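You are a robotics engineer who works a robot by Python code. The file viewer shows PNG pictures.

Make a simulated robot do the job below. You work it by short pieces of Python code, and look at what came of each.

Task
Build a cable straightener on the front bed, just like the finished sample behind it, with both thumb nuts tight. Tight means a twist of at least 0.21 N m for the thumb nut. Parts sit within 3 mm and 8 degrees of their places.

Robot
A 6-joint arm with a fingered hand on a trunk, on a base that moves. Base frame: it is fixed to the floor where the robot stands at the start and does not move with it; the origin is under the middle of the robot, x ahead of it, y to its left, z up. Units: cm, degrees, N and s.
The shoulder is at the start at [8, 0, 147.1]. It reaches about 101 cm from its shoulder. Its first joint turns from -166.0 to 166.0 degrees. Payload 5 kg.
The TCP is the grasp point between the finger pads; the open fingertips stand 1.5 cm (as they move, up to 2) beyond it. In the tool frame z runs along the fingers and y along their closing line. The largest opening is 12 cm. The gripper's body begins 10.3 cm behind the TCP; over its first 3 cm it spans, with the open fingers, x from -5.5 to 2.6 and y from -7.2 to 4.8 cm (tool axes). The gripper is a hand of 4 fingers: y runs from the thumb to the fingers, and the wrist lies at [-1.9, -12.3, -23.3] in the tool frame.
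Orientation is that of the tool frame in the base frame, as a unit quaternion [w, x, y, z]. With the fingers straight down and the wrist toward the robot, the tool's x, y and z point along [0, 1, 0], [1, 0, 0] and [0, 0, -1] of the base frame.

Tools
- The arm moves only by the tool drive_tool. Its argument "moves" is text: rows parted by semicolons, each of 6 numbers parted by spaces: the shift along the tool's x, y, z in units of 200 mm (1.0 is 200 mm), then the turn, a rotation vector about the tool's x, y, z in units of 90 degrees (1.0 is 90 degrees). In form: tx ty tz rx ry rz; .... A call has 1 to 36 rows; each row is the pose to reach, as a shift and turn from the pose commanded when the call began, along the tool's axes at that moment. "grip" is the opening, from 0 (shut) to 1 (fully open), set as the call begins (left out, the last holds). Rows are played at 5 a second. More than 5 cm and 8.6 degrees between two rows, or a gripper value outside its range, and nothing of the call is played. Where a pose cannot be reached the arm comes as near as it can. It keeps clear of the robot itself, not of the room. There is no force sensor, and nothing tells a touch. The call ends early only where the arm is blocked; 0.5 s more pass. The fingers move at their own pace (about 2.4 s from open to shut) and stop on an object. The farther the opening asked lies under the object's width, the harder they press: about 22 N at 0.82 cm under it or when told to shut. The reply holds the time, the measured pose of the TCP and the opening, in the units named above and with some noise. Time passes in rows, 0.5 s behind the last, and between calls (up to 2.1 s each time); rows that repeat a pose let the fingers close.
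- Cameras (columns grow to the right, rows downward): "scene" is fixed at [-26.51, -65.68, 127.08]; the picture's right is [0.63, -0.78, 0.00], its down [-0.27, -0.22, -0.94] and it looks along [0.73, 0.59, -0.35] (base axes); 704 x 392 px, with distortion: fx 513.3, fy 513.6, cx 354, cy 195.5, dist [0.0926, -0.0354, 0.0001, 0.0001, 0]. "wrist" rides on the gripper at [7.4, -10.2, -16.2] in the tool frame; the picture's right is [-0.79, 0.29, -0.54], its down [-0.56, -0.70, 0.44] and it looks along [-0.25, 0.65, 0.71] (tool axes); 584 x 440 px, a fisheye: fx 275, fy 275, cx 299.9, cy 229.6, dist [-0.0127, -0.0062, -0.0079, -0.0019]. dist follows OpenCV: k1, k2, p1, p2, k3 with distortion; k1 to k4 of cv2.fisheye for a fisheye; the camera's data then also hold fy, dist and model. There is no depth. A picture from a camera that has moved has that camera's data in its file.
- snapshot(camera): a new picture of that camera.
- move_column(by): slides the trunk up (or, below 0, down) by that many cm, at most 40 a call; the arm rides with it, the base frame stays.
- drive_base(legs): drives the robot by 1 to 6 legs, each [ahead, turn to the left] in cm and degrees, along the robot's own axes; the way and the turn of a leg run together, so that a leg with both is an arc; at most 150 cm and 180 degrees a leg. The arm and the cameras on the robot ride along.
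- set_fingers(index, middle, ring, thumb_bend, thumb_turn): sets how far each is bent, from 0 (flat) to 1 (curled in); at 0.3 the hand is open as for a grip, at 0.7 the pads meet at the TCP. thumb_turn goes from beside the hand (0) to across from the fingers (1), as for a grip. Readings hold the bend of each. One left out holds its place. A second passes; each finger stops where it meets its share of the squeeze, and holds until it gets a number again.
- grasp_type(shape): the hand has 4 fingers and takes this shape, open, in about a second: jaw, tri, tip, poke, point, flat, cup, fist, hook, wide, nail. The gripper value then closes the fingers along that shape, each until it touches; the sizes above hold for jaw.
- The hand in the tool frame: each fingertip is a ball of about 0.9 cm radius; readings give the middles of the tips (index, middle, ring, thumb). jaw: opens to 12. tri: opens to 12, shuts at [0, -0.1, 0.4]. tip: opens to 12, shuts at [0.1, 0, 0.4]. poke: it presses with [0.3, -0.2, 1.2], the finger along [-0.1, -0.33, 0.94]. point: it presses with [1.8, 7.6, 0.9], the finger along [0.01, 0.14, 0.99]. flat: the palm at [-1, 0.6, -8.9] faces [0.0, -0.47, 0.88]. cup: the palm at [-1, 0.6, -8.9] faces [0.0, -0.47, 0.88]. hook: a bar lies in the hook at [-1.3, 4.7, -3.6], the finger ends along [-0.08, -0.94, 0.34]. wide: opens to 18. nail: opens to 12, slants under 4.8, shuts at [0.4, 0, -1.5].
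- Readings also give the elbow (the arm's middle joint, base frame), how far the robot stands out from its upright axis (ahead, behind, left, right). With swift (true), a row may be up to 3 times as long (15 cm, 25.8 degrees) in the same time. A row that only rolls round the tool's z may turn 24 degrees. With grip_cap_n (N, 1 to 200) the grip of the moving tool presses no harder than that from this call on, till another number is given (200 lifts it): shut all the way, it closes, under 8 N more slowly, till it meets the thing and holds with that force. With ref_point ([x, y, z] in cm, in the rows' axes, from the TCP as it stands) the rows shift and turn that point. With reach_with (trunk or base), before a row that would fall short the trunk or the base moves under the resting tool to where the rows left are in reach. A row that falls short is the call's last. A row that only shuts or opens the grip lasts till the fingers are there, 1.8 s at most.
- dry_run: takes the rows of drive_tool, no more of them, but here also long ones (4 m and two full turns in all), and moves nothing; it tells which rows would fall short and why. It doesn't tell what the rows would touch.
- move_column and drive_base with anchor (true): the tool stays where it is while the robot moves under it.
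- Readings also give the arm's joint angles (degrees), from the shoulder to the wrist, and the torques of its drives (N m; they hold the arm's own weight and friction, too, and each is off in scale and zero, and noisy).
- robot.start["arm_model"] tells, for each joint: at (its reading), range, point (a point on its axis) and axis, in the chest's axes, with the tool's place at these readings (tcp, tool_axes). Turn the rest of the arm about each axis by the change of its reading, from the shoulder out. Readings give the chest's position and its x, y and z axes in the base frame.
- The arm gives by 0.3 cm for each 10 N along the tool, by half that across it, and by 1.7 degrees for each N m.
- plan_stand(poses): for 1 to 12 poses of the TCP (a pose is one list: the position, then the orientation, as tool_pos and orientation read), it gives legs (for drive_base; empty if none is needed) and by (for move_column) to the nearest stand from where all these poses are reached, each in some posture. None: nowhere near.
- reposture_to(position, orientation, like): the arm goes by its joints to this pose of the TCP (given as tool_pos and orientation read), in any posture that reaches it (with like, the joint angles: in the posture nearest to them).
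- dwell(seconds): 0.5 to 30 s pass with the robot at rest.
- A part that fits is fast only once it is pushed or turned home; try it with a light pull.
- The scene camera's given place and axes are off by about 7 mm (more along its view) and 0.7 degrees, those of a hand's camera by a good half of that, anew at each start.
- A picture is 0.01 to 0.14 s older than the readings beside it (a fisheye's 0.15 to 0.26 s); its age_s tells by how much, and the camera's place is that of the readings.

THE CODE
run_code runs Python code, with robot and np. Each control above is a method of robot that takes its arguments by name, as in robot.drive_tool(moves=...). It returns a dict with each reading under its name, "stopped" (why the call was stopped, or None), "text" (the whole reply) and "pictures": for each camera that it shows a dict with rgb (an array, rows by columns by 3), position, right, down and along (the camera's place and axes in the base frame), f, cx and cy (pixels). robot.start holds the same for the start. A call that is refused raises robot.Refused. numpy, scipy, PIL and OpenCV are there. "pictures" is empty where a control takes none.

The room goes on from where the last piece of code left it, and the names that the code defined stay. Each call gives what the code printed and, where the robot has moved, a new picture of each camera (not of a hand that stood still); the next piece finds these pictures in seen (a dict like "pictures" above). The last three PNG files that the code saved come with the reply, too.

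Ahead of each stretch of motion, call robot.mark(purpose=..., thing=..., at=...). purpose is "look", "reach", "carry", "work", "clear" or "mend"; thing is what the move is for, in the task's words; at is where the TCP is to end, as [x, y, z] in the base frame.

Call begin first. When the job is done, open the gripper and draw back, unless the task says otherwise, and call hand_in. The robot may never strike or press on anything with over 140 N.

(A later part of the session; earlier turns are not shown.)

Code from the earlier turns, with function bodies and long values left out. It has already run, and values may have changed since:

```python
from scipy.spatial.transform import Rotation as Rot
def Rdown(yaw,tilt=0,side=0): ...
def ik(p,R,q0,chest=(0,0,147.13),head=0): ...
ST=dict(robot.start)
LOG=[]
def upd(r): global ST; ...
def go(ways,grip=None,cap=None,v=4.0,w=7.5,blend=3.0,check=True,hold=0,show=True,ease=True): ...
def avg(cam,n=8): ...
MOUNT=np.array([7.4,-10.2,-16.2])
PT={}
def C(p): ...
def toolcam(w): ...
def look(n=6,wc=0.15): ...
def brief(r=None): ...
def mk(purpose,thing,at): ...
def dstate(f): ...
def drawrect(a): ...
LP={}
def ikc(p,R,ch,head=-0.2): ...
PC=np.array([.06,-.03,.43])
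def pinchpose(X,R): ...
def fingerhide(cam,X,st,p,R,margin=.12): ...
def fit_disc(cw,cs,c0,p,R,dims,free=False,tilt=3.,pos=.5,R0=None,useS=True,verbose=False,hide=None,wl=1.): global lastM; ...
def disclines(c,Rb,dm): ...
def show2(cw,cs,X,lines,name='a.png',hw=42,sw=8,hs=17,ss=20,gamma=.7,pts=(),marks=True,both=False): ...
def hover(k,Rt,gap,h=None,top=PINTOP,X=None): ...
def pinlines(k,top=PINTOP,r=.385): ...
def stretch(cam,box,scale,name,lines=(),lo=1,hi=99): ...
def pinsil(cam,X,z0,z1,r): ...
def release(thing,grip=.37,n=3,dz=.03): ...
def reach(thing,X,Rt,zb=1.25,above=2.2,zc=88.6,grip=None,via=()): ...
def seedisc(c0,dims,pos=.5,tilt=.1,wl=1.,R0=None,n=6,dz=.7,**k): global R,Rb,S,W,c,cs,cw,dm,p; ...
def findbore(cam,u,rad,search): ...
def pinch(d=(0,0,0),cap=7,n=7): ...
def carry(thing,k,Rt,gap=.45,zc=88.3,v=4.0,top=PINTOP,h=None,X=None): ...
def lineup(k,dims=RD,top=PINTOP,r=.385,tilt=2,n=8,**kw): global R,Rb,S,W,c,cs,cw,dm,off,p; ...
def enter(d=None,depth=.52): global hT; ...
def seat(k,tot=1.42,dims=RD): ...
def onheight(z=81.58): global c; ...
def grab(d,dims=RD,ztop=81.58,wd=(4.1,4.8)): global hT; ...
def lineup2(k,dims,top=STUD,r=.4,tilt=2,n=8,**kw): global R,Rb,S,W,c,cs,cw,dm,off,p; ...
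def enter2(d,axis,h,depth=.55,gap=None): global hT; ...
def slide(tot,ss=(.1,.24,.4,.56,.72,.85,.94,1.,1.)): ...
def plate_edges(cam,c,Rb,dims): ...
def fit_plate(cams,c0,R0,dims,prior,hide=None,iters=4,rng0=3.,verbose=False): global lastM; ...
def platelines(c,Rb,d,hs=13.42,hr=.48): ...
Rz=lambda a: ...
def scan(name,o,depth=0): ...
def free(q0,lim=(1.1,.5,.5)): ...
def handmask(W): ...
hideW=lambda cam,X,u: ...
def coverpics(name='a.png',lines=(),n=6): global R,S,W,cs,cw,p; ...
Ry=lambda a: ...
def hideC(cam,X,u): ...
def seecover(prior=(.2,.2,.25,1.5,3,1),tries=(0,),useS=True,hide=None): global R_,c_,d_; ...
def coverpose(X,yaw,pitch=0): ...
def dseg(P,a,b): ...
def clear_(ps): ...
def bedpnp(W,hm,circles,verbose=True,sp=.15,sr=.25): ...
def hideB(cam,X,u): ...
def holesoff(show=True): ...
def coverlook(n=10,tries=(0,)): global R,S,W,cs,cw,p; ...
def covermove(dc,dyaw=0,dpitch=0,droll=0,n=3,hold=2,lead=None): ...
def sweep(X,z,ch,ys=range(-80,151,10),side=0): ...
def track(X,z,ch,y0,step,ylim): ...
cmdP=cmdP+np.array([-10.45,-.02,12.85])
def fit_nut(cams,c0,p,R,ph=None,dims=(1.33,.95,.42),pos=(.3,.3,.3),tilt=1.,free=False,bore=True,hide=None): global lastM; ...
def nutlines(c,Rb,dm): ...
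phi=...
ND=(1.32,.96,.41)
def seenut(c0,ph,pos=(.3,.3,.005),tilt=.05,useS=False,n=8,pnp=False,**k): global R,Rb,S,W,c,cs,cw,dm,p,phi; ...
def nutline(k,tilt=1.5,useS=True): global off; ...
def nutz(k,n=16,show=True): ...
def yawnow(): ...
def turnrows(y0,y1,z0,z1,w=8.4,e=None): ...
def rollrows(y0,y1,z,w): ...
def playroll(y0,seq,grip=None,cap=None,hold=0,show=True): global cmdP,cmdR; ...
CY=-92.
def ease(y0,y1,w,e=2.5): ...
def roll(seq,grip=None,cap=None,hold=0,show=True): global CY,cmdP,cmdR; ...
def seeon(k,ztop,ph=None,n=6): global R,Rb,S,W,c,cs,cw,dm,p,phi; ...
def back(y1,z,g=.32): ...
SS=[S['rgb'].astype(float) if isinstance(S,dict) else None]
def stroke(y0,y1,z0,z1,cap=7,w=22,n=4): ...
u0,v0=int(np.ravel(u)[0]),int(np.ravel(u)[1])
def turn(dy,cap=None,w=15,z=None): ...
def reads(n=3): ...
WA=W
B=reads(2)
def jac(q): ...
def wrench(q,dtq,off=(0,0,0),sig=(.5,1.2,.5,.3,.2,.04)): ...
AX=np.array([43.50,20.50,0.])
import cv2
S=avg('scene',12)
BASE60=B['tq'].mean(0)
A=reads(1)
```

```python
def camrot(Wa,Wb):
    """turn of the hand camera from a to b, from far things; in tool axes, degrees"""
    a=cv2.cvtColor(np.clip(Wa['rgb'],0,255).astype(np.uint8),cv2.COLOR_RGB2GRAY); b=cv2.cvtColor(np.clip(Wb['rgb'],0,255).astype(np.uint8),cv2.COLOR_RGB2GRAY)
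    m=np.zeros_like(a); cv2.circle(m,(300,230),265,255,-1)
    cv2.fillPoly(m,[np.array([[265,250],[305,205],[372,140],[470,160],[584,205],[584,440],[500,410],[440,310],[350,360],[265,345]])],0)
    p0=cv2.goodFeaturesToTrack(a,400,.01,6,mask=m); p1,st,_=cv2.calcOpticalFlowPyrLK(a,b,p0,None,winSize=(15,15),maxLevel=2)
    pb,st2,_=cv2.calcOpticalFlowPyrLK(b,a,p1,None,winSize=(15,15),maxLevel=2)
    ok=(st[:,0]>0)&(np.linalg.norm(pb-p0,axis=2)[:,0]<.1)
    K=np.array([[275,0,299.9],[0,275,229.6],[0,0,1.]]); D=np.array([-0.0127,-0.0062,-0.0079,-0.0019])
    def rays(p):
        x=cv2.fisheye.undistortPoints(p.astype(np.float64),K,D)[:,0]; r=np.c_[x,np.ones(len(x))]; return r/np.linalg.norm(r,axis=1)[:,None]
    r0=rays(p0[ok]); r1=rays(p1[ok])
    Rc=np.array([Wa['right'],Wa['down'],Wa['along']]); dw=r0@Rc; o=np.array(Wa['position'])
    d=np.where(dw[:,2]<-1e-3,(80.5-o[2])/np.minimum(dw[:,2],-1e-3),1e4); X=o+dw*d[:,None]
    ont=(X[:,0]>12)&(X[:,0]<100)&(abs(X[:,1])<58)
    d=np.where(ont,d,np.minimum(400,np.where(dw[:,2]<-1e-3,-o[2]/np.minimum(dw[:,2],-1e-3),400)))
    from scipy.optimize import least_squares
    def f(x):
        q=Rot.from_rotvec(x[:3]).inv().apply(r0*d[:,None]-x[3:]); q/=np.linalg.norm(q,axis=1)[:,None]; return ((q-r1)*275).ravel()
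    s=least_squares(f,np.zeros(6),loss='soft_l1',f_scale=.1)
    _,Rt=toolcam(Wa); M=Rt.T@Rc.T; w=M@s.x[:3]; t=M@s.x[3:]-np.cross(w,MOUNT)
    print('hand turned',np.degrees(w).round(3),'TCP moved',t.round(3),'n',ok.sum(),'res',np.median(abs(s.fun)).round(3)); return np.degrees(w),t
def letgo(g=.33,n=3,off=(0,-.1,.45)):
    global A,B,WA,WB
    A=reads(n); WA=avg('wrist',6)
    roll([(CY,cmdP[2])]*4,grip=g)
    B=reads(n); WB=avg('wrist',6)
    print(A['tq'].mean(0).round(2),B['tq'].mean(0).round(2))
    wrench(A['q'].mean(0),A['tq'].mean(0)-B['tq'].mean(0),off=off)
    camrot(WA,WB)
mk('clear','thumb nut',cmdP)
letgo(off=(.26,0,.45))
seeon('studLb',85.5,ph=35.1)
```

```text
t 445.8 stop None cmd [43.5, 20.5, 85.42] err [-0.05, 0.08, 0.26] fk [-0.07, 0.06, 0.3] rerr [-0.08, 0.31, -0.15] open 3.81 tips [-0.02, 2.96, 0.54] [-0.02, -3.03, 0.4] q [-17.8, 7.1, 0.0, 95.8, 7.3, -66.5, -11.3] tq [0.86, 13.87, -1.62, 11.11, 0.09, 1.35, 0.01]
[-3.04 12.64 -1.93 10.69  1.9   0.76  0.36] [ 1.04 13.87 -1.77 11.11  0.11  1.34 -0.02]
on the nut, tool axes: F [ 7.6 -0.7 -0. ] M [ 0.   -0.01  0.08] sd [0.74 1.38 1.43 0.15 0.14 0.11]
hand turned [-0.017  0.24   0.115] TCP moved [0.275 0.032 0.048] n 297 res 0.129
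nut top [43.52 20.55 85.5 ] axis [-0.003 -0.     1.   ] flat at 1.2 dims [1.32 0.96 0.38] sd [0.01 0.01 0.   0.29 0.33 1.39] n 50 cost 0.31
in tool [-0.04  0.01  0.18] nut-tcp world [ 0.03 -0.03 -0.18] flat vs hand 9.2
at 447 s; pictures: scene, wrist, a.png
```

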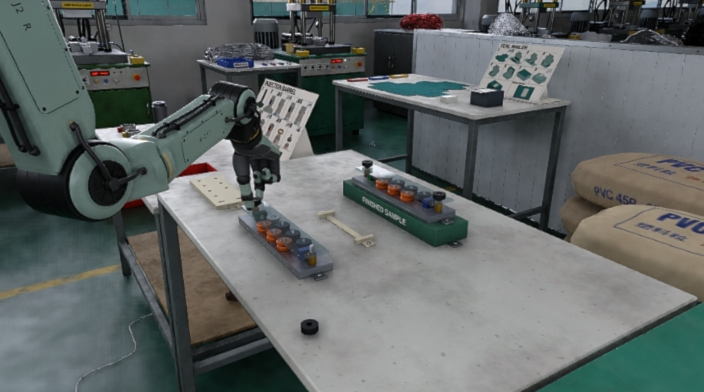

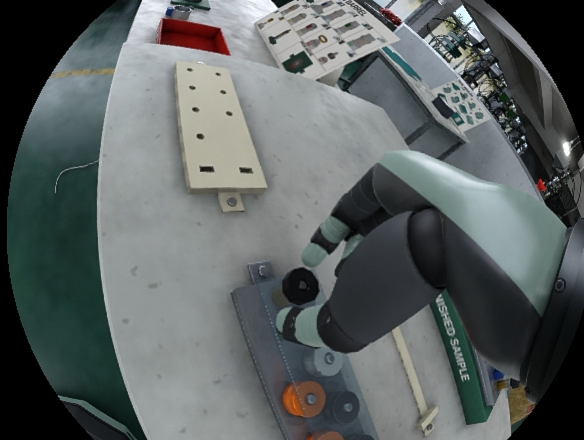

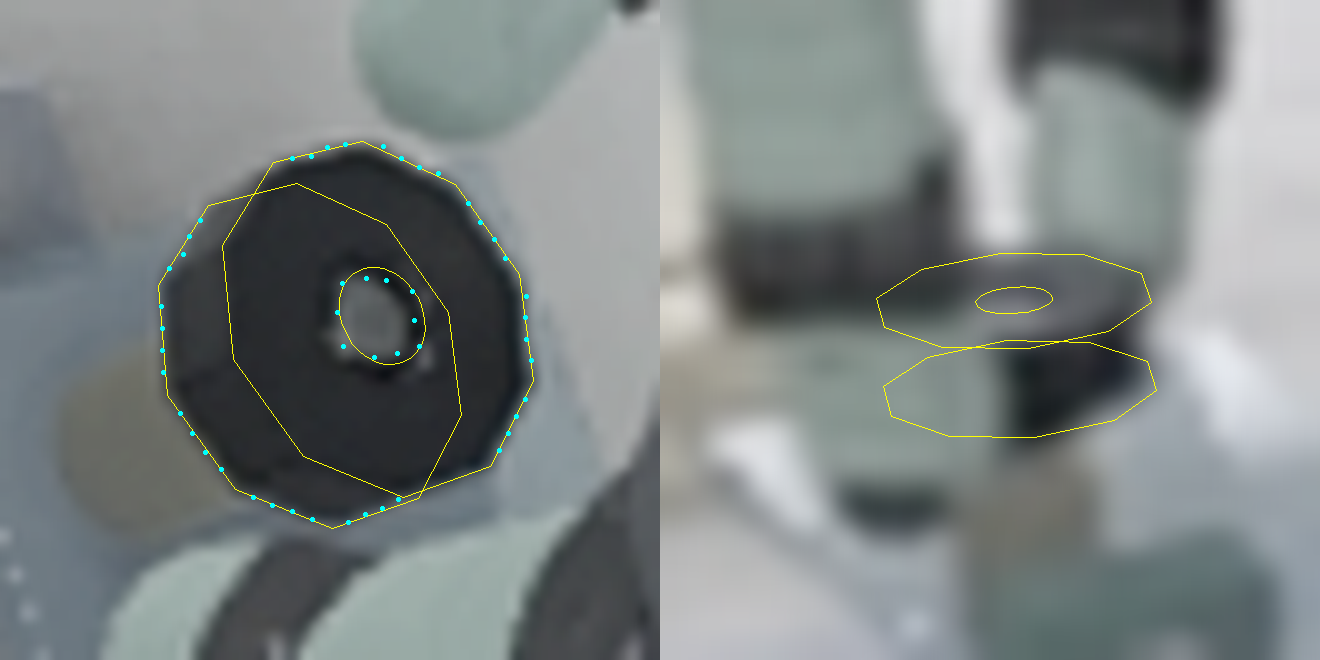

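```python
mk('work','thumb nut',np.r_[AX[:2],85.38])
AX=np.array([43.47,20.52,0.])
roll([(17,85.40),(6,85.38)],show=False)
B0=reads(1); print('open',B0['tq'].mean(0))
roll([(6,85.38)]*4,grip=0,cap=16)
B1=reads(1); wrench(B1['q'].mean(0),B1['tq'].mean(0)-B0['tq'].mean(0),off=(0,0,.45))
seeon('studLb',85.5,ph=1.2)
```

```text
open [ 1.425 13.34  -2.235 11.04  -0.575  1.34  -0.04 ]
t 450.8 stop None cmd [43.47, 20.52, 85.38] err [0.12, 0.08, 0.37] fk [0.01, 0.06, 0.27] rerr [0.14, 0.33, -0.0] open 1.91 tips [0.17, 1.91, 0.44] [0.06, -2.03, 0.29] q [-24.2, 6.5, 0.0, 96.5, -11.2, -67.7, 18.9] tq [0.36, 12.18, -2.03, 11.27, -0.29, 0.76, -0.08]
on the nut, tool axes: F [ 0.6 -3.7 -1.6] M [-0.01 -0.02 -0.  ] sd [0.78 1.38 1.44 0.15 0.14 0.11]
nut top [43.43 20.56 85.5 ] axis [-0.001  0.     1.   ] flat at 33.2 dims [1.32 0.96 0.39] sd [0.01 0.01 0.   0.29 0.3  2.35] n 38 cost 0.63
in tool [-0.01 -0.09  0.14] nut-tcp world [-0.09 -0.02 -0.14] flat vs hand -8.8
at 451 s; pictures: scene, wrist, a.png
```

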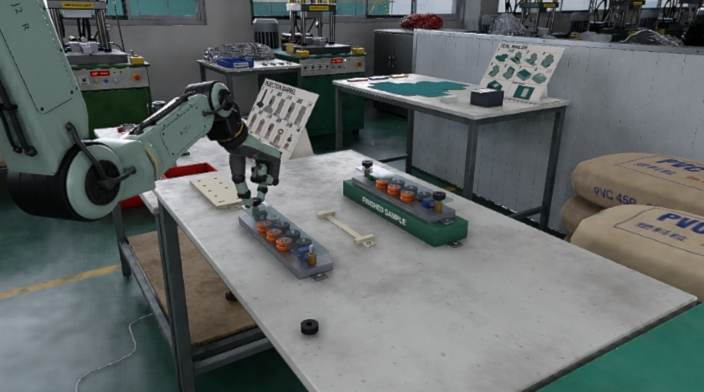

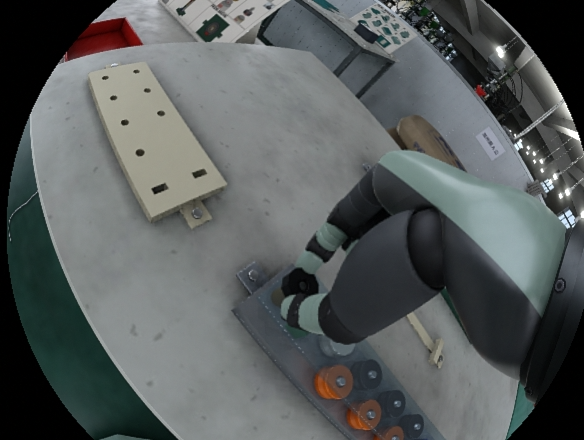

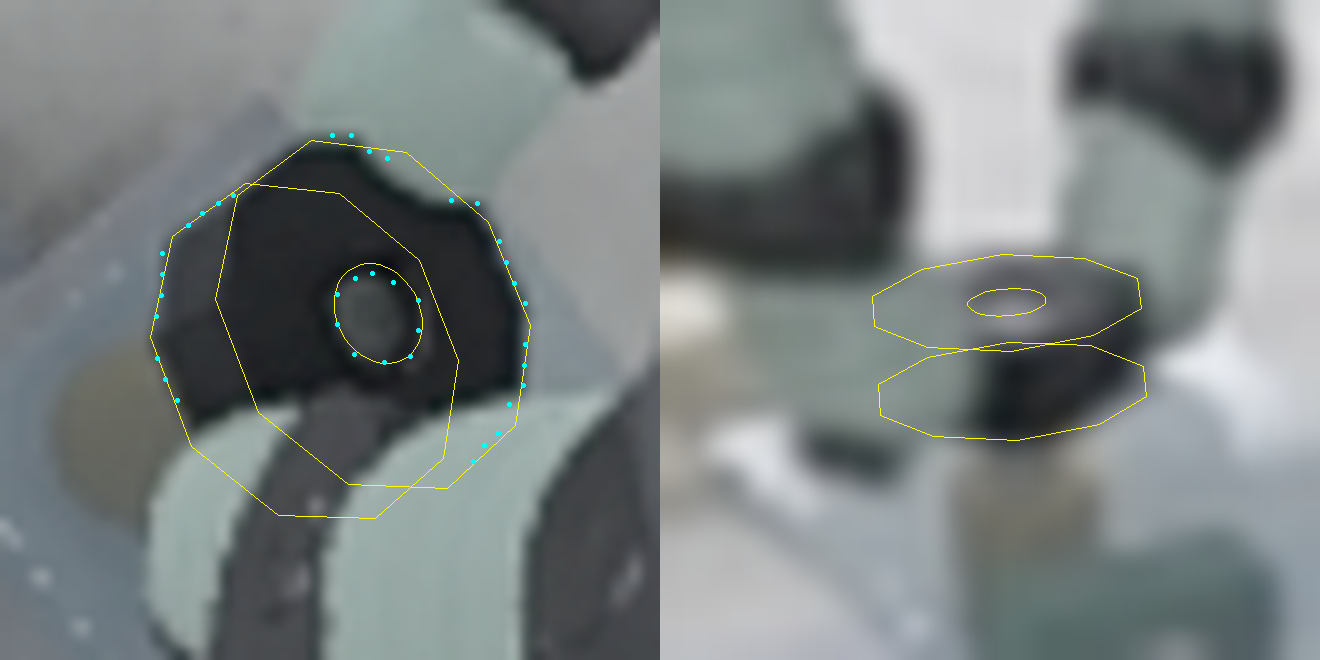

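```python
def base(y): 
    return np.array([1.35,13.3,-2.,11.0,np.interp(y,[-18,6,28,42],[-1.3,-.575,.11,.65]),np.interp(y,[-40,-18,6,28],[.4,.95,1.34,1.34]),-.04])
ph=35.
for i in range(3):
    roll([(CY-4,85.38),(CY-8,85.38)],grip=0)
    x,_=wrench(np.array(ST['joint angles']),np.array(ST['joint torques'])-base(CY),off=(0,0,.45))
    seeon('studLb',85.5,ph=(ph-4)%36); print('nut turned',round((ph-phi+18)%36-18,1)); ph=phi
    if abs(x[0])>6: break
```

```text
t 452.1 stop None cmd [43.47, 20.52, 85.38] err [0.01, 0.23, 0.36] fk [0.02, 0.13, 0.32] rerr [-0.15, 0.49, -0.62] open 1.9 tips [0.17, 1.91, 0.44] [-0.16, -2.07, 0.25] q [-26.3, 6.9, 0.0, 96.0, -16.8, -69.6, 28.9] tq [1.47, 12.49, -1.94, 10.65, -0.95, 0.47, 0.0]
on the nut, tool axes: F [-1.3 -2.8 -0.8] M [ 0.01 -0.02  0.18] sd [0.81 1.34 1.43 0.15 0.14 0.1 ]
nut top [43.48 20.54 85.5 ] axis [-0.001  0.001  1.   ] flat at 32.3 dims [1.33 0.96 0.36] sd [0.01 0.01 0.   0.3  0.3  2.01] n 38 cost 0.58
in tool [-0.13 -0.04  0.17] nut-tcp world [-0.04 -0.13 -0.17] flat vs hand -1.7
nut turned 2.7
t 452.9 stop None cmd [43.47, 20.52, 85.38] err [0.08, 0.22, 0.24] fk [0.27, 0.05, 0.3] rerr [0.35, 0.29, -0.76] open 1.82 tips [0.17, 1.91, 0.44] [-0.31, -2.0, 0.33] q [-28.4, 8.1, 0.0, 94.6, -22.1, -73.0, 38.3] tq [1.45, 11.8, -2.21, 10.44, -1.19, -0.02, -0.07]
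on the nut, tool axes: F [-2.4 -3.9 -1.1] M [ 0.   -0.02  0.18] sd [0.85 1.27 1.41 0.15 0.14 0.1 ]
nut top [43.57 20.5  85.5 ] axis [-0.001  0.002  1.   ] flat at 35.3 dims [1.32 0.95 0.33] sd [0.01 0.01 0.   0.31 0.3  1.96] n 37 cost 0.66
in tool [-0.13 -0.06  0.12] nut-tcp world [-0.08 -0.11 -0.12] flat vs hand 9.3
nut turned -3.1
t 453.8 stop None cmd [43.47, 20.52, 85.38] err [0.12, 0.25, 0.25] fk [0.33, 0.2, 0.36] rerr [0.3, 0.36, -0.85] open 1.89 tips [0.17, 1.91, 0.44] [-0.4, -2.15, 0.26] q [-30.3, 9.5, 0.0, 92.9, -26.5, -76.6, 47.5] tq [2.51, 11.73, -1.8, 9.79, -1.87, -0.47, -0.07]
on the nut, tool axes: F [-4.4 -2.4 -0.2] M [ 0.01 -0.04  0.28] sd [0.88 1.19 1.39 0.14 0.14 0.1 ]
nut top [43.57 20.55 85.5 ] axis [-0.001  0.003  1.   ] flat at 31.2 dims [1.32 0.96 0.36] sd [0.01 0.01 0.   0.35 0.3  2.35] n 33 cost 0.7
in tool [-0.18 -0.05  0.15] nut-tcp world [-0.11 -0.16 -0.15] flat vs hand 13.2
nut turned 4.1
at 454 s; pictures: scene, wrist, a.png
```

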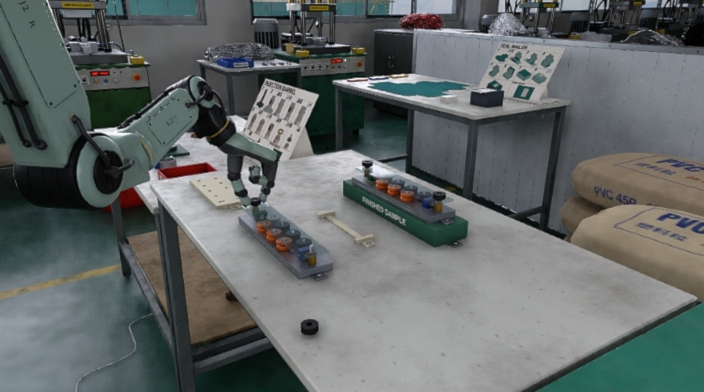

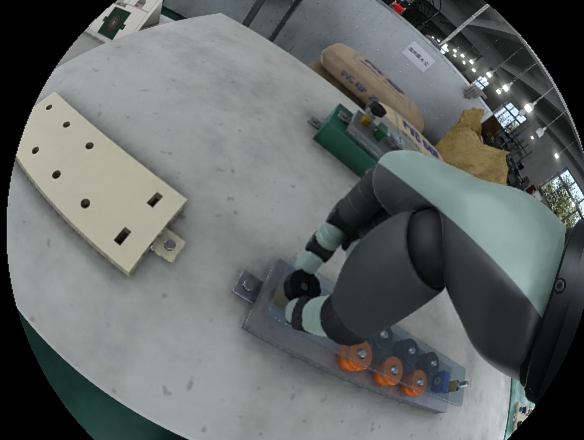

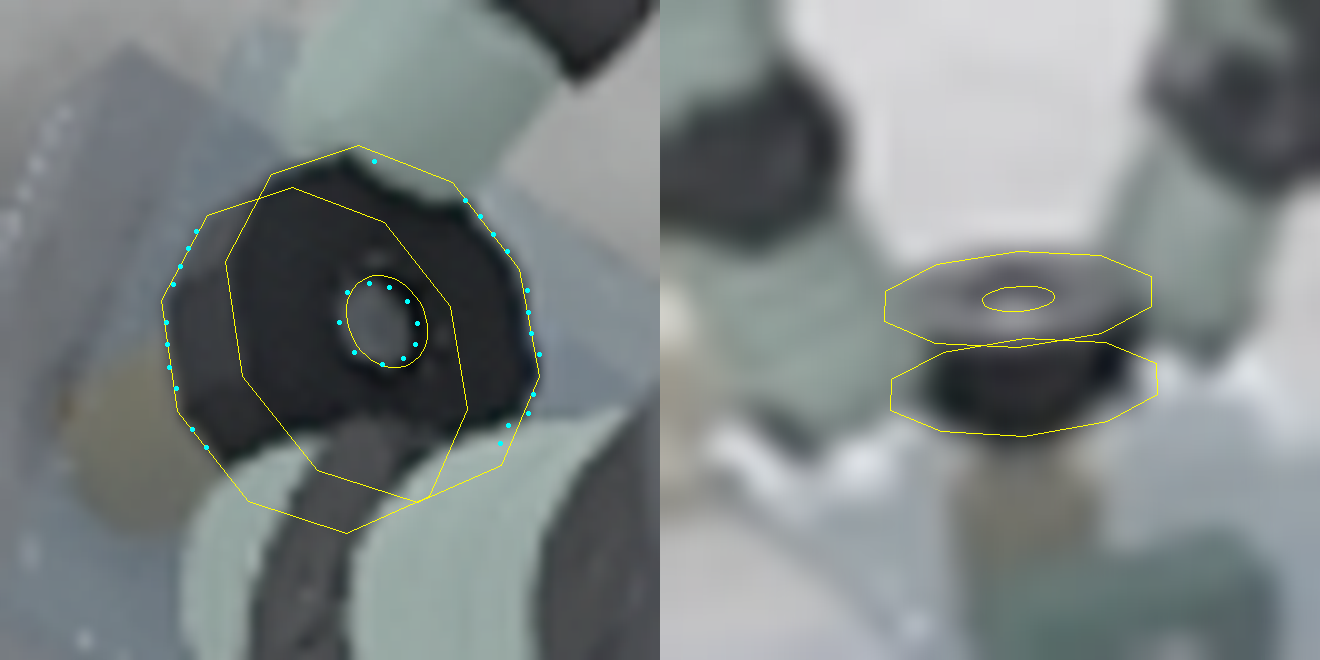

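```python
mk('clear','thumb nut',cmdP)
letgo(off=(-.18,-.05,.45),n=2)
seeon('studLb',85.5,ph=33)
SS.append(S['rgb'].astype(float))
for s_ in SS[-3:]:
    print(np.round(s_[v0-7:v0+10,u0-2:u0+3].mean((1,2))).astype(int), np.round(s_[v0-7:v0+10,u0-5:u0-3].mean((1,2))).astype(int))
```

```text
t 456.7 stop None cmd [43.47, 20.52, 85.38] err [0.05, 0.04, 0.44] fk [-0.04, -0.09, 0.25] rerr [0.44, 0.18, -0.18] open 4.14 tips [-0.07, 2.9, 0.5] [-0.04, -3.02, 0.3] q [-30.3, 9.5, 0.0, 92.8, -26.9, -77.2, 48.0] tq [0.8, 14.48, -2.35, 11.1, -1.1, 1.03, -0.04]
[ 2.83 11.86 -1.98  9.88 -1.73 -0.48 -0.01] [ 0.89 14.28 -1.87 10.9  -1.12  1.04 -0.03]
on the nut, tool axes: F [-5.3 -2.2 -0.3] M [0.02 0.   0.36] sd [0.88 1.19 1.39 0.14 0.14 0.1 ]
hand turned [ 0.134 -0.278  0.779] TCP moved [-0.222 -0.084 -0.017] n 160 res 0.074
nut top [43.51 20.55 85.5 ] axis [-0.     0.001  1.   ] flat at 32.1 dims [1.32 0.96 0.39] sd [0.01 0.01 0.   0.31 0.29 1.5 ] n 42 cost 0.25
in tool [0.06 0.01 0.14] nut-tcp world [ 0.03  0.06 -0.14] flat vs hand 14.1
[180 181 184 168 111  52  59  82  39  17  17  16  34  75  77  71  65] [174 171 171 173 160 108  84  50  23  17  45 125 186 141 125 123 119]
[180 180 185 182 116  66  65  95  47  19  18  15  25  65  79  74  67] [173 170 169 173 173 128  92  68  32  19  36 101 167 139 111 110 117]
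[184 184 188 187 127  73  69  99  52  17  14  13  18  55  79  75  67] [180 177 176 175 172 131  92  68  32  20  29  91 168 147 136 132 130]
at 458 s; pictures: scene, wrist, a.png
```

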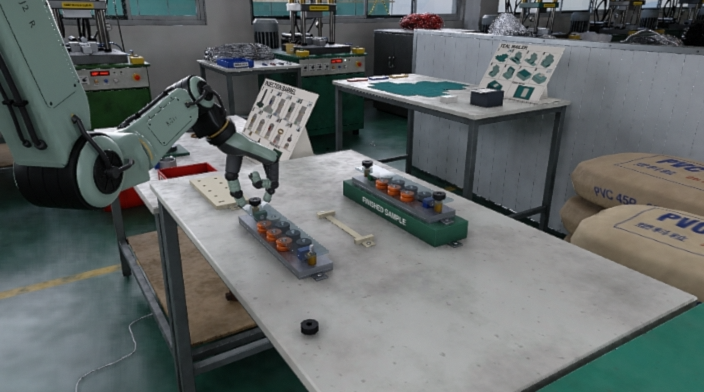

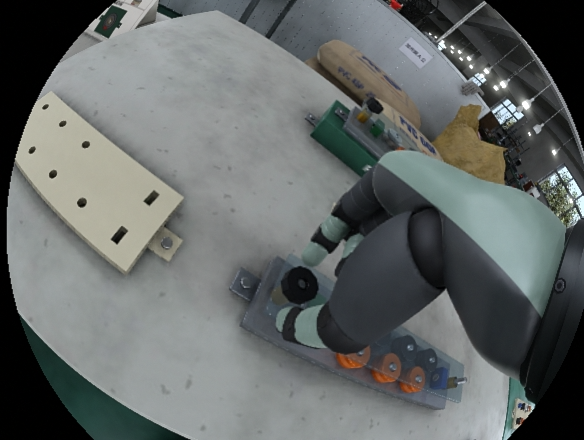

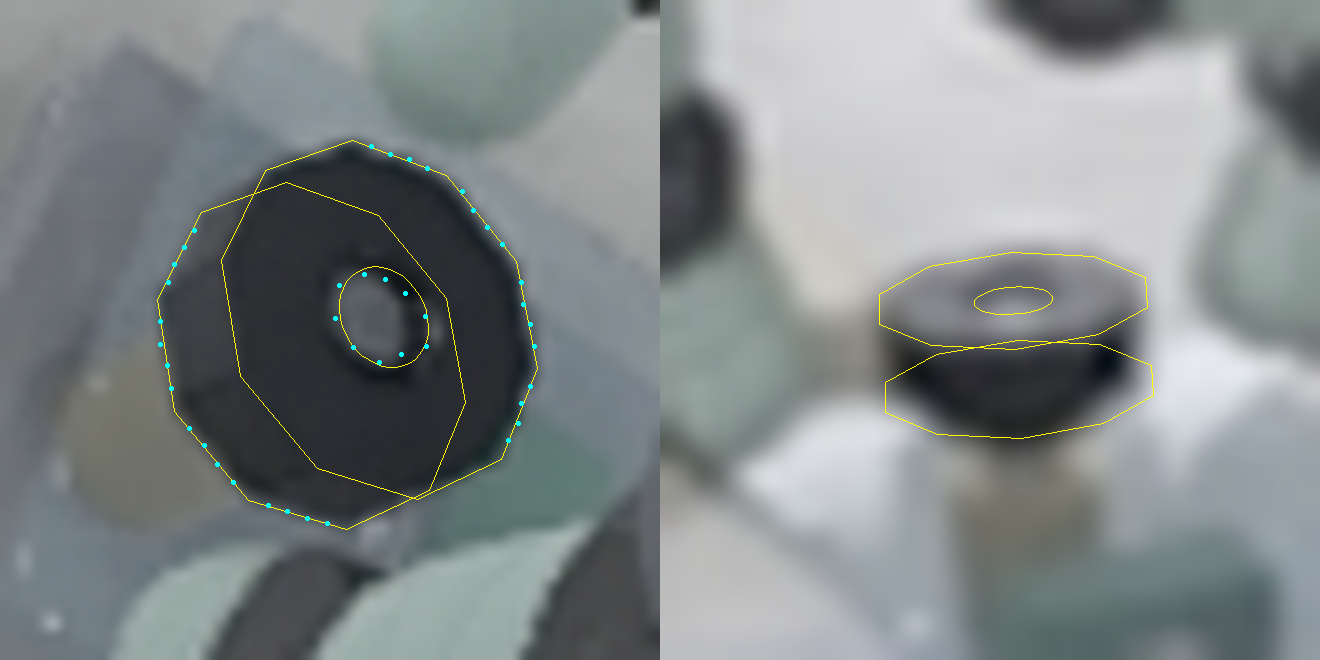

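```python
print(LP['nut2'], PT['studRb'])
for l in LOG[-46:-22]:
    print(l[0].round(2), round(np.degrees(np.arctan2(l[1][1,1],l[1][0,1]))), l[2]['time_s'], l[2]['tool_pos'], l[2]['opening'])
```

```text
[ 21.15 -17.45  81.4 ] [35.016 -4.912 81.646]
[39.55  8.78 83.43] -19 339.3 [39.53, 8.77, 83.64] 5.04
[39.55  8.78 83.78] -19 340.0 [39.31, 8.62, 83.94] 5.16
[39.55  8.78 85.23] -19 340.9 [39.42, 8.76, 85.43] 5.88
[ 41.43 -22.82  83.43] -18 348.8 [41.46, -22.95, 83.4] 4.17
[ 41.35 -22.72  81.58] -15 350.1 [41.51, -22.62, 81.53] 4.17
[ 41.29 -22.87  81.55] -15 352.0 [41.31, -22.71, 81.52] 2.35
[43.33 20.53 87.27] -15 355.9 [43.46, 20.78, 87.65] 2.35
[43.22 20.42 86.27] -15 357.8 [43.28, 20.6, 86.57] 2.35
[43.22 20.42 85.95] -15 358.9 [43.37, 20.4, 86.08] 2.42
[43.22 20.42 85.62] -15 360.0 [43.26, 20.55, 85.98] 2.42
[43.19 20.53 85.6 ] -92 362.7 [43.34, 20.53, 85.98] 2.55
[43.4  20.57 85.95] 129 366.8 [43.31, 20.62, 86.25] 4.0
[43.5  20.5  85.76] 129 368.2 [43.43, 20.64, 86.02] 2.17
[43.5  20.5  85.71] -123 372.0 [43.49, 20.56, 86.05] 2.22
[43.5  20.5  85.68] 129 377.2 [43.44, 20.59, 85.89] 3.88
[43.5  20.5  85.62] 134 378.5 [43.35, 20.62, 85.91] 2.45
[43.5  20.5  85.52] -136 382.7 [43.45, 20.47, 85.83] 2.35
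[43.5 20.5 85.5] 145 388.5 [43.47, 20.5, 85.88] 3.67
[43.5  20.5  85.48] 145 390.4 [43.44, 20.53, 85.7] 2.21
[43.5  20.5  85.42] -136 394.7 [43.48, 20.49, 85.65] 2.09
[43.5 20.5 85.4] 155 400.7 [43.31, 20.52, 85.75] 3.76
[43.5 20.5 85.4] 155 402.5 [43.35, 20.5, 85.75] 2.37
[43.5  20.5  85.34] -133 407.0 [43.57, 20.49, 85.67] 2.2
[43.5  20.5  85.34] 155 413.0 [43.41, 20.59, 85.68] 4.07
at 458 s; pictures: none, as the robot has not moved
```

```python
W,S=look(14); cw=C(W); cs=C(S); p,R=toolcam(W)
for ph_ in (0,9,18,27):
    c,Rb,dm,phi=fit_nut([cs],np.r_[LP['nut2'][:2],81.43],p,R,ph=ph_,dims=ND,pos=(.3,.3,.005),tilt=.05)
show2(cw,cs,c-[0,0,.6],nutlines(c,Rb,dm),hw=33,sw=10,hs=15,ss=22,gamma=.5)
CH=np.array(ST['chest position']); print(CH,PC)
for y in range(-120,100,10):
    print(y,ikc(np.r_[21.15,-17.45,81.5],Rdown(y),CH),ikc(np.r_[21.15,-17.45,88.6],Rdown(y),CH),ikc(np.r_[PT['studRb'][:2],85.5],Rdown(y),CH))
```

```text
nut top [ 21.18 -17.47  81.43] axis [-0. -0.  1.] flat at 30.4 dims [1.32 0.96 0.41] sd [0.04 0.04 0.   0.05 0.05 7.16] n 16 cost 0.04
nut top [ 21.19 -17.48  81.43] axis [-0. -0.  1.] flat at 35.9 dims [1.32 0.96 0.41] sd [0.03 0.03 0.   0.05 0.05 6.24] n 20 cost 0.06
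nut top [ 21.18 -17.47  81.43] axis [-0. -0.  1.] flat at 26.8 dims [1.32 0.96 0.41] sd [0.04 0.04 0.   0.05 0.05 7.44] n 16 cost 0.05
nut top [ 21.18 -17.47  81.43] axis [-0. -0.  1.] flat at 29.1 dims [1.32 0.96 0.41] sd [0.04 0.04 0.   0.05 0.05 6.88] n 16 cost 0.04
[-15.34   0.07 145.05] [ 0.06 -0.03  0.43]
-120 [10, -6, 104, -37, -108, 102] [10, -5, 115, -40, -117, 94] [-8, 13, 87, -33, -121, 116]
-110 [9, -9, 107, -37, -102, 94] [9, -8, 118, -40, -112, 86] [-9, 11, 91, -36, -117, 107]
-100 [10, -13, 110, -37, -96, 86] [10, -11, 121, -39, -105, 78] [-10, 8, 95, -38, -112, 98]
-90 [11, -16, 112, -36, -89, 77] [11, -14, 123, -37, -98, 70] [-11, 5, 99, -38, -107, 90]
-80 [13, -18, 114, -34, -81, 68] [13, -17, 125, -34, -91, 61] [-10, 2, 102, -38, -101, 82]
-70 [16, -21, 116, -30, -74, 57] [16, -20, 127, -29, -84, 51] [-10, -1, 105, -36, -95, 73]
-60 [20, -23, 117, -25, -66, 44] [20, -22, 129, -23, -77, 38] [-8, -4, 108, -34, -89, 64]
-50 [26, -24, 118, -16, -61, 28] [26, -23, 129, -15, -72, 24] [-6, -7, 111, -30, -82, 54]
-40 [32, -24, 118, -6, -57, 10] [32, -24, 130, -5, -69, 8] [-3, -8, 113, -25, -77, 43]
-30 [37, -24, 118, 5, -57, -9] [37, -23, 129, 5, -70, -8] [1, -10, 114, -18, -72, 30]
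-20 [43, -22, 117, 16, -61, -26] [43, -22, 128, 14, -72, -23] [5, -11, 115, -10, -68, 16]
-10 [47, -21, 116, 23, -66, -41] [47, -20, 127, 22, -77, -36] [9, -11, 115, -1, -67, 1]
0 [50, -18, 114, 29, -72, -53] [50, -17, 125, 28, -83, -47] [13, -10, 114, 8, -68, -13]
10 [52, -15, 112, 33, -79, -63] [52, -14, 123, 32, -89, -57] [16, -8, 112, 16, -71, -27]
20 [53, -12, 109, 35, -86, -72] [53, -11, 120, 35, -96, -65] [19, -6, 110, 23, -75, -39]
30 [53, -9, 107, 37, -92, -80] [53, -8, 117, 38, -102, -73] [21, -4, 108, 28, -80, -50]
40 [53, -6, 104, 37, -98, -88] [53, -5, 114, 39, -107, -80] [23, -1, 105, 32, -86, -60]
50 [52, -3, 101, 37, -103, -95] [52, -2, 111, 40, -112, -87] [23, 2, 102, 35, -91, -69]
60 [50, 0, 98, 36, -108, -102] [50, 1, 108, 39, -117, -94] [23, 5, 98, 37, -97, -77]
70 [48, 2, 95, 35, -113, -109] [48, 3, 106, 39, -122, -101] [23, 8, 94, 38, -102, -85]
80 [46, 4, 92, 33, -117, -117] [46, 5, 103, 37, -126, -109] [22, 11, 91, 38, -107, -93]
90 [44, 6, 90, 30, -120, -125] [44, 7, 101, 34, -130, -117] [21, 14, 87, 37, -111, -101]
at 458 s; pictures: a.png
```

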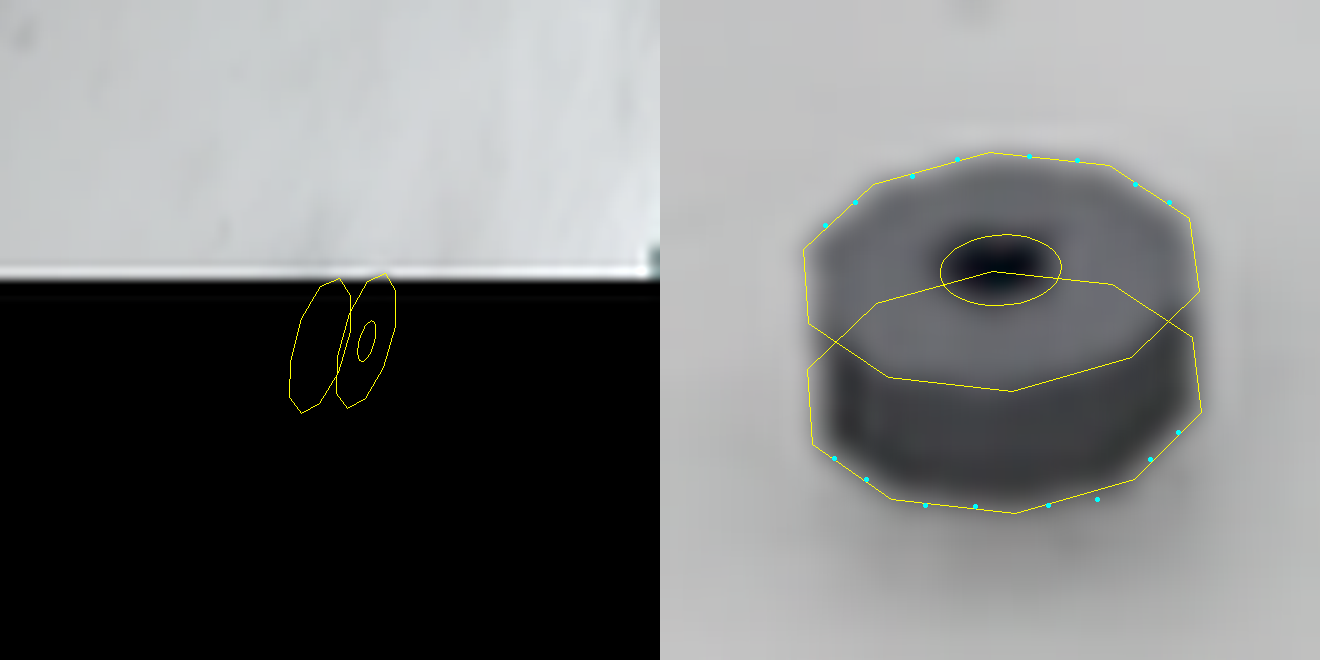

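```python
def yawrange(X,ch):
    ok=[]
    for sgn in (1,-1):
        q=np.array(ST['joint angles'],float); last=None
        q,e=ik(X,Rdown(-15),[5,0,0,100,0,-70,10],ch,-0.2)
        for y in range(-15,sgn*200,sgn*5):
            q,e=ik(X,Rdown(y),q,ch,-0.2)
            if e>.05 or q[5]<-113 or q[3]<12 or abs(q[6])>168 or q[1]<-15: break
            last=(y,np.round(q).astype(int).tolist())
        ok.append(last)
    return ok
for dz in (0,3,6,8,10):
    for dx in (0,-6,-12):
        print(dz,dx,yawrange(np.r_[PT['studRb'][:2],85.6],CH+[dx,0,dz]), ikc(np.r_[21.15,-17.45,81.5],Rdown(30),CH+[dx,0,dz]))
```

```text
0 0 [(90, [21, 14, 0, 87, 37, -111, -101]), (-100, [-10, 8, 0, 95, -38, -112, 98])] [53, -9, 107, 37, -92, -80]
0 -6 [(105, [17, 27, 0, 67, 33, -112, -114]), (-105, [-9, 18, 0, 81, -36, -111, 104])] [45, -4, 101, 36, -87, -74]
0 -12 [(135, [11, 52, 0, 21, 20, -103, -147]), (-130, [-6, 36, 0, 50, -27, -113, 131])] [39, 3, 94, 35, -83, -69]
3 0 [(105, [19, 18, 0, 76, 33, -113, -116]), (-110, [-9, 10, 0, 86, -35, -113, 110])] [53, -9, 101, 37, -88, -83]
3 -6 [(125, [13, 33, 0, 52, 25, -112, -135]), (-120, [-7, 23, 0, 69, -31, -113, 120])] [45, -4, 96, 36, -83, -77]
3 -12 [(120, [13, 49, 0, 20, 26, -96, -137]), (-145, [-4, 46, 0, 26, -19, -104, 149])] [39, 3, 89, 35, -79, -72]
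6 0 [(120, [16, 22, 0, 65, 27, -113, -131]), (-120, [-8, 13, 0, 77, -31, -112, 122])] [53, -9, 96, 37, -84, -86]
6 -6 [(160, [7, 42, 0, 30, 8, -108, -167]), (-165, [0, 37, 0, 39, -10, -112, 164])] [45, -3, 91, 36, -79, -80]
6 -12 [(105, [15, 44, 0, 25, 31, -90, -126]), (-135, [-5, 46, 0, 21, -23, -96, 143])] [39, 3, 83, 36, -75, -75]
8 0 [(135, [13, 25, 0, 56, 20, -113, -146]), (-130, [-7, 17, 0, 69, -26, -112, 132])] [53, -8, 92, 37, -81, -88]
8 -6 [(150, [9, 47, 0, 16, 13, -97, -161]), (-165, [0, 40, 0, 29, -9, -105, 166])] [45, -3, 87, 37, -76, -82]
8 -12 [(100, [16, 48, 0, 14, 33, -81, -127]), (-125, [-6, 42, 0, 25, -27, -93, 136])] [39, 4, 79, 36, -72, -77]
10 0 [(160, [7, 29, 0, 46, 8, -111, -167]), (-165, [0, 26, 0, 51, -10, -113, 164])] [53, -7, 88, 38, -78, -90]
10 -6 [(130, [13, 45, 0, 15, 21, -91, -148]), (-155, [-2, 41, 0, 24, -14, -99, 159])] [45, -2, 82, 37, -74, -84]
10 -12 [(90, [17, 42, 0, 22, 36, -79, -119]), (-120, [-7, 45, 0, 16, -29, -85, 135])] [39, 5, 75, 37, -69, -80]
at 458 s; pictures: none, as the robot has not moved
```

```python
mk('clear','thumb nut',cmdP+[0,0,10])
z0=ST['chest position'][2]
r=upd(robot.move_column(by=10)); print(r['stopped'],r['chest position'],r['tool_pos'])
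cmdP=cmdP+[0,0,10]; brief(); CH=np.array(ST['chest position'])
X2=np.array([21.18,-17.47,81.43]); Rt=Rdown(30)
tgt=np.r_[X2[:2],83.45]-Rt@np.array([.06,-.03,0])
mk('reach','thumb nut',np.r_[tgt[:2],81.5])
go([(np.array([31.,-.5,92.5]),Rdown(22)),(np.r_[tgt[:2],88.],Rt),(tgt,Rt)],hold=2,v=4.5,blend=3,grip=.34)
seenut(X2,31,useS=False)
```

```text
None [-15.21, 0.06, 155.13] [43.37, 20.46, 95.54]
t 459.6 stop None cmd [43.47, 20.52, 95.38] err [-0.1, -0.06, 0.16] fk [0.06, -0.02, 0.39] rerr [0.44, 0.18, -0.18] open 4.14 tips [-0.07, 2.9, 0.5] [-0.04, -3.02, 0.3] q [-30.4, 9.5, 0.0, 92.9, -26.9, -77.3, 48.1] tq [1.05, 14.39, -1.88, 11.26, -1.04, 0.84, -0.13]
t 463.0 stop None cmd [21.24, -17.51, 83.45] err [0.01, 0.01, 0.05] fk [0.13, -0.05, 0.21] rerr [-0.13, 0.47, -0.16] open 4.15 tips [-0.04, 2.98, 0.6] [-0.04, -3.02, 0.3] q [53.0, -7.7, 0.0, 91.8, 37.3, -81.6, -88.3] tq [0.26, 5.89, -2.27, 9.42, 1.01, 0.06, 0.03]
nut top [ 21.29 -17.43  81.43] axis [-0.  0.  1.] flat at 27.9 dims [1.33 0.96 0.41] sd [0.01 0.01 0.   0.05 0.05 1.63] n 45 cost 0.24
in tool [0.07 0.02 2.13]
at 463 s; pictures: scene, wrist, a.png
```

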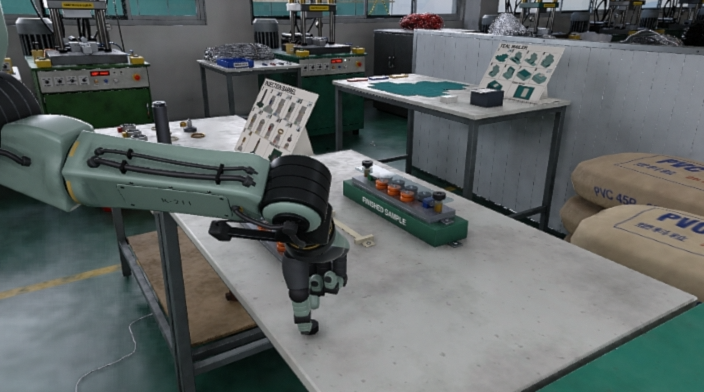

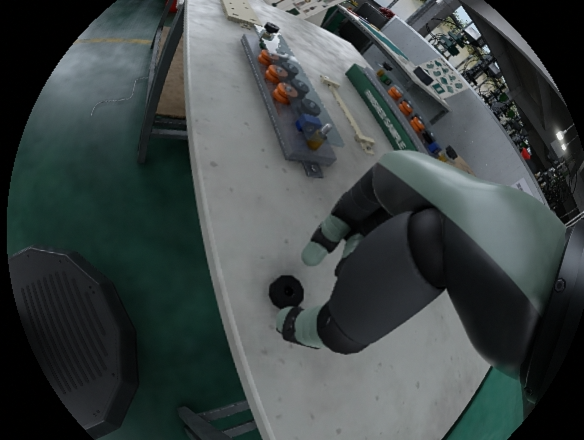

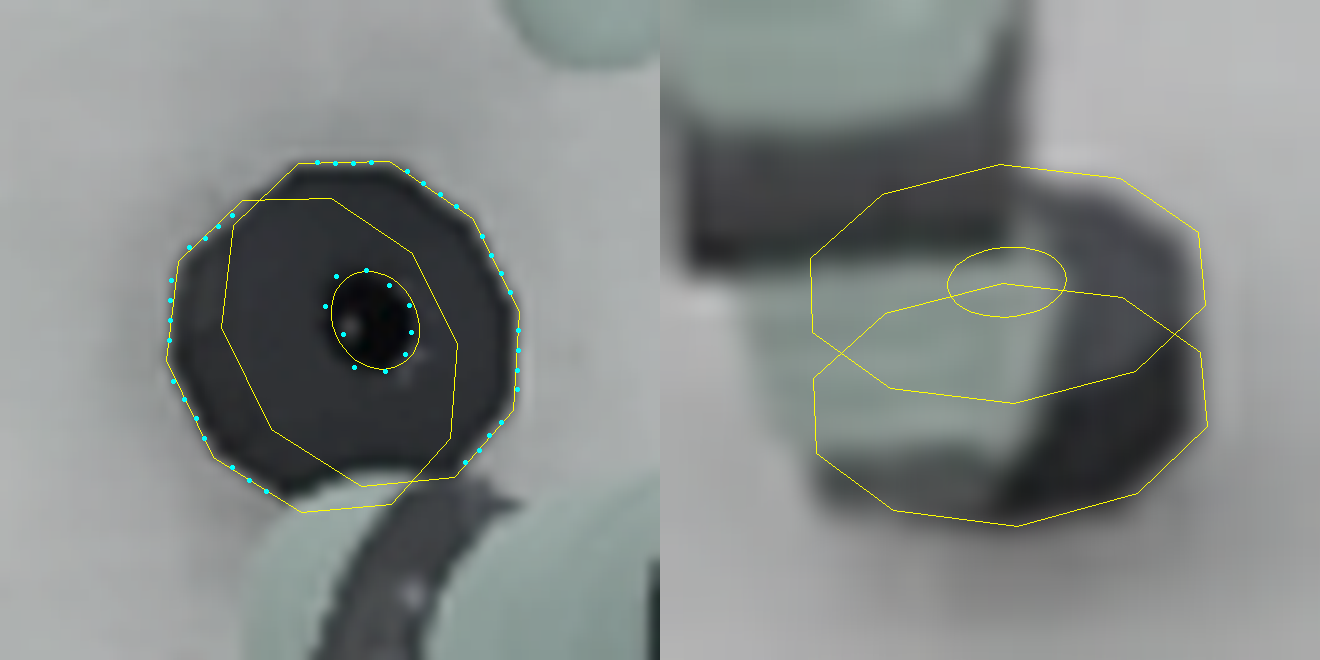

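```python
Rt=Rdown(27.5); q0=np.array(ST['joint torques'])
tgt=np.r_[cmdP[:2],81.43]
go([(tgt,Rt)],v=.8,hold=1)
print(np.array(ST['joint torques'])-q0)
seenut(X2+[.1,0,0],27.9)
```

```text
t 464.0 stop None cmd [21.24, -17.51, 81.43] err [0.06, 0.01, 0.17] fk [0.12, -0.1, 0.32] rerr [0.04, 0.51, -0.14] open 4.15 tips [-0.04, 2.98, 0.6] [-0.04, -3.02, 0.3] q [53.1, -7.7, 0.0, 88.5, 37.6, -77.6, -88.1] tq [0.81, 5.51, -1.88, 10.18, 1.13, 0.1, 0.04]
[ 0.55 -0.38  0.39  0.76  0.12  0.04  0.01]
nut top [ 21.22 -17.49  81.43] axis [-0.  0.  1.] flat at 26.6 dims [1.32 0.96 0.41] sd [0.01 0.01 0.   0.05 0.05 1.44] n 50 cost 0.33
in tool [ 0.09 -0.06  0.22]
at 464 s; pictures: scene, wrist, a.png
```

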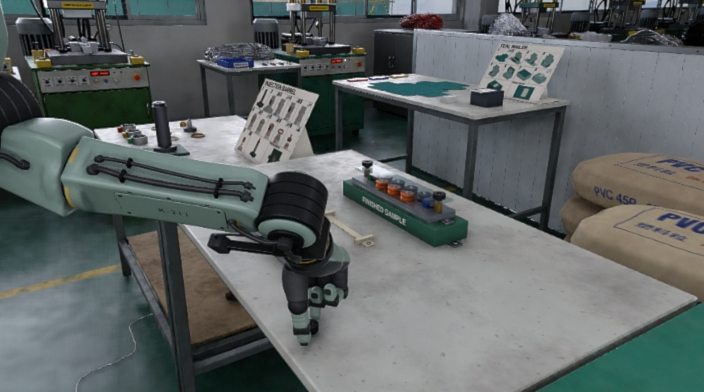

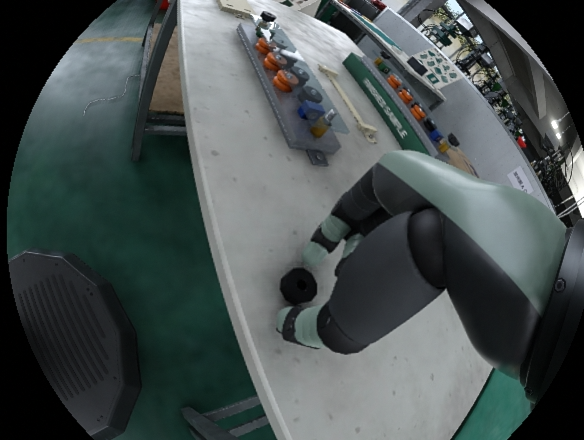

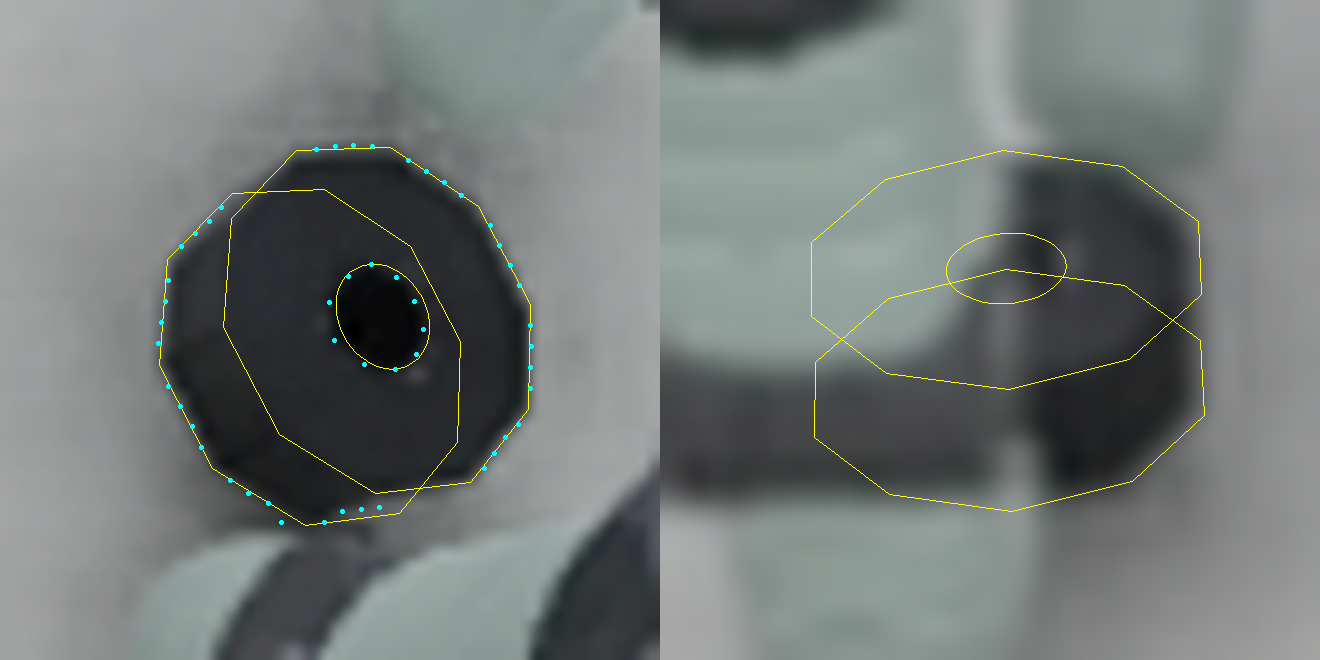

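```python
pinch((0,0,-.13),cap=7,n=6)
seenut(X2+[.05,0,0],26.6,pos=(.3,.3,.02),tilt=1.5)
hT=R.T@(c-p); hph=(phi-27.5+18)%36-18; print(hT,hph)
```

```text
t 465.7 stop None cmd [21.24, -17.51, 81.3] err [-0.02, 0.1, 0.31] fk [0.1, -0.03, 0.36] rerr [-0.02, 0.41, -0.14] open 2.35 tips [0.1, 1.93, 0.47] [-0.06, -2.18, 0.33] q [53.1, -7.7, 0.0, 88.3, 37.7, -77.5, -88.3] tq [0.52, 6.12, -2.01, 9.35, 1.07, -0.01, -0.01]
nut top [ 21.15 -17.47  81.43] axis [-0.013  0.011  1.   ] flat at 33.6 dims [1.32 0.96 0.41] sd [0.02 0.01 0.02 1.24 1.1  1.86] n 39 cost 0.37
in tool [ 0.07 -0.12  0.14]
[ 0.067 -0.121  0.135] 6.1452604798949295
at 466 s; pictures: scene, wrist, a.png
```

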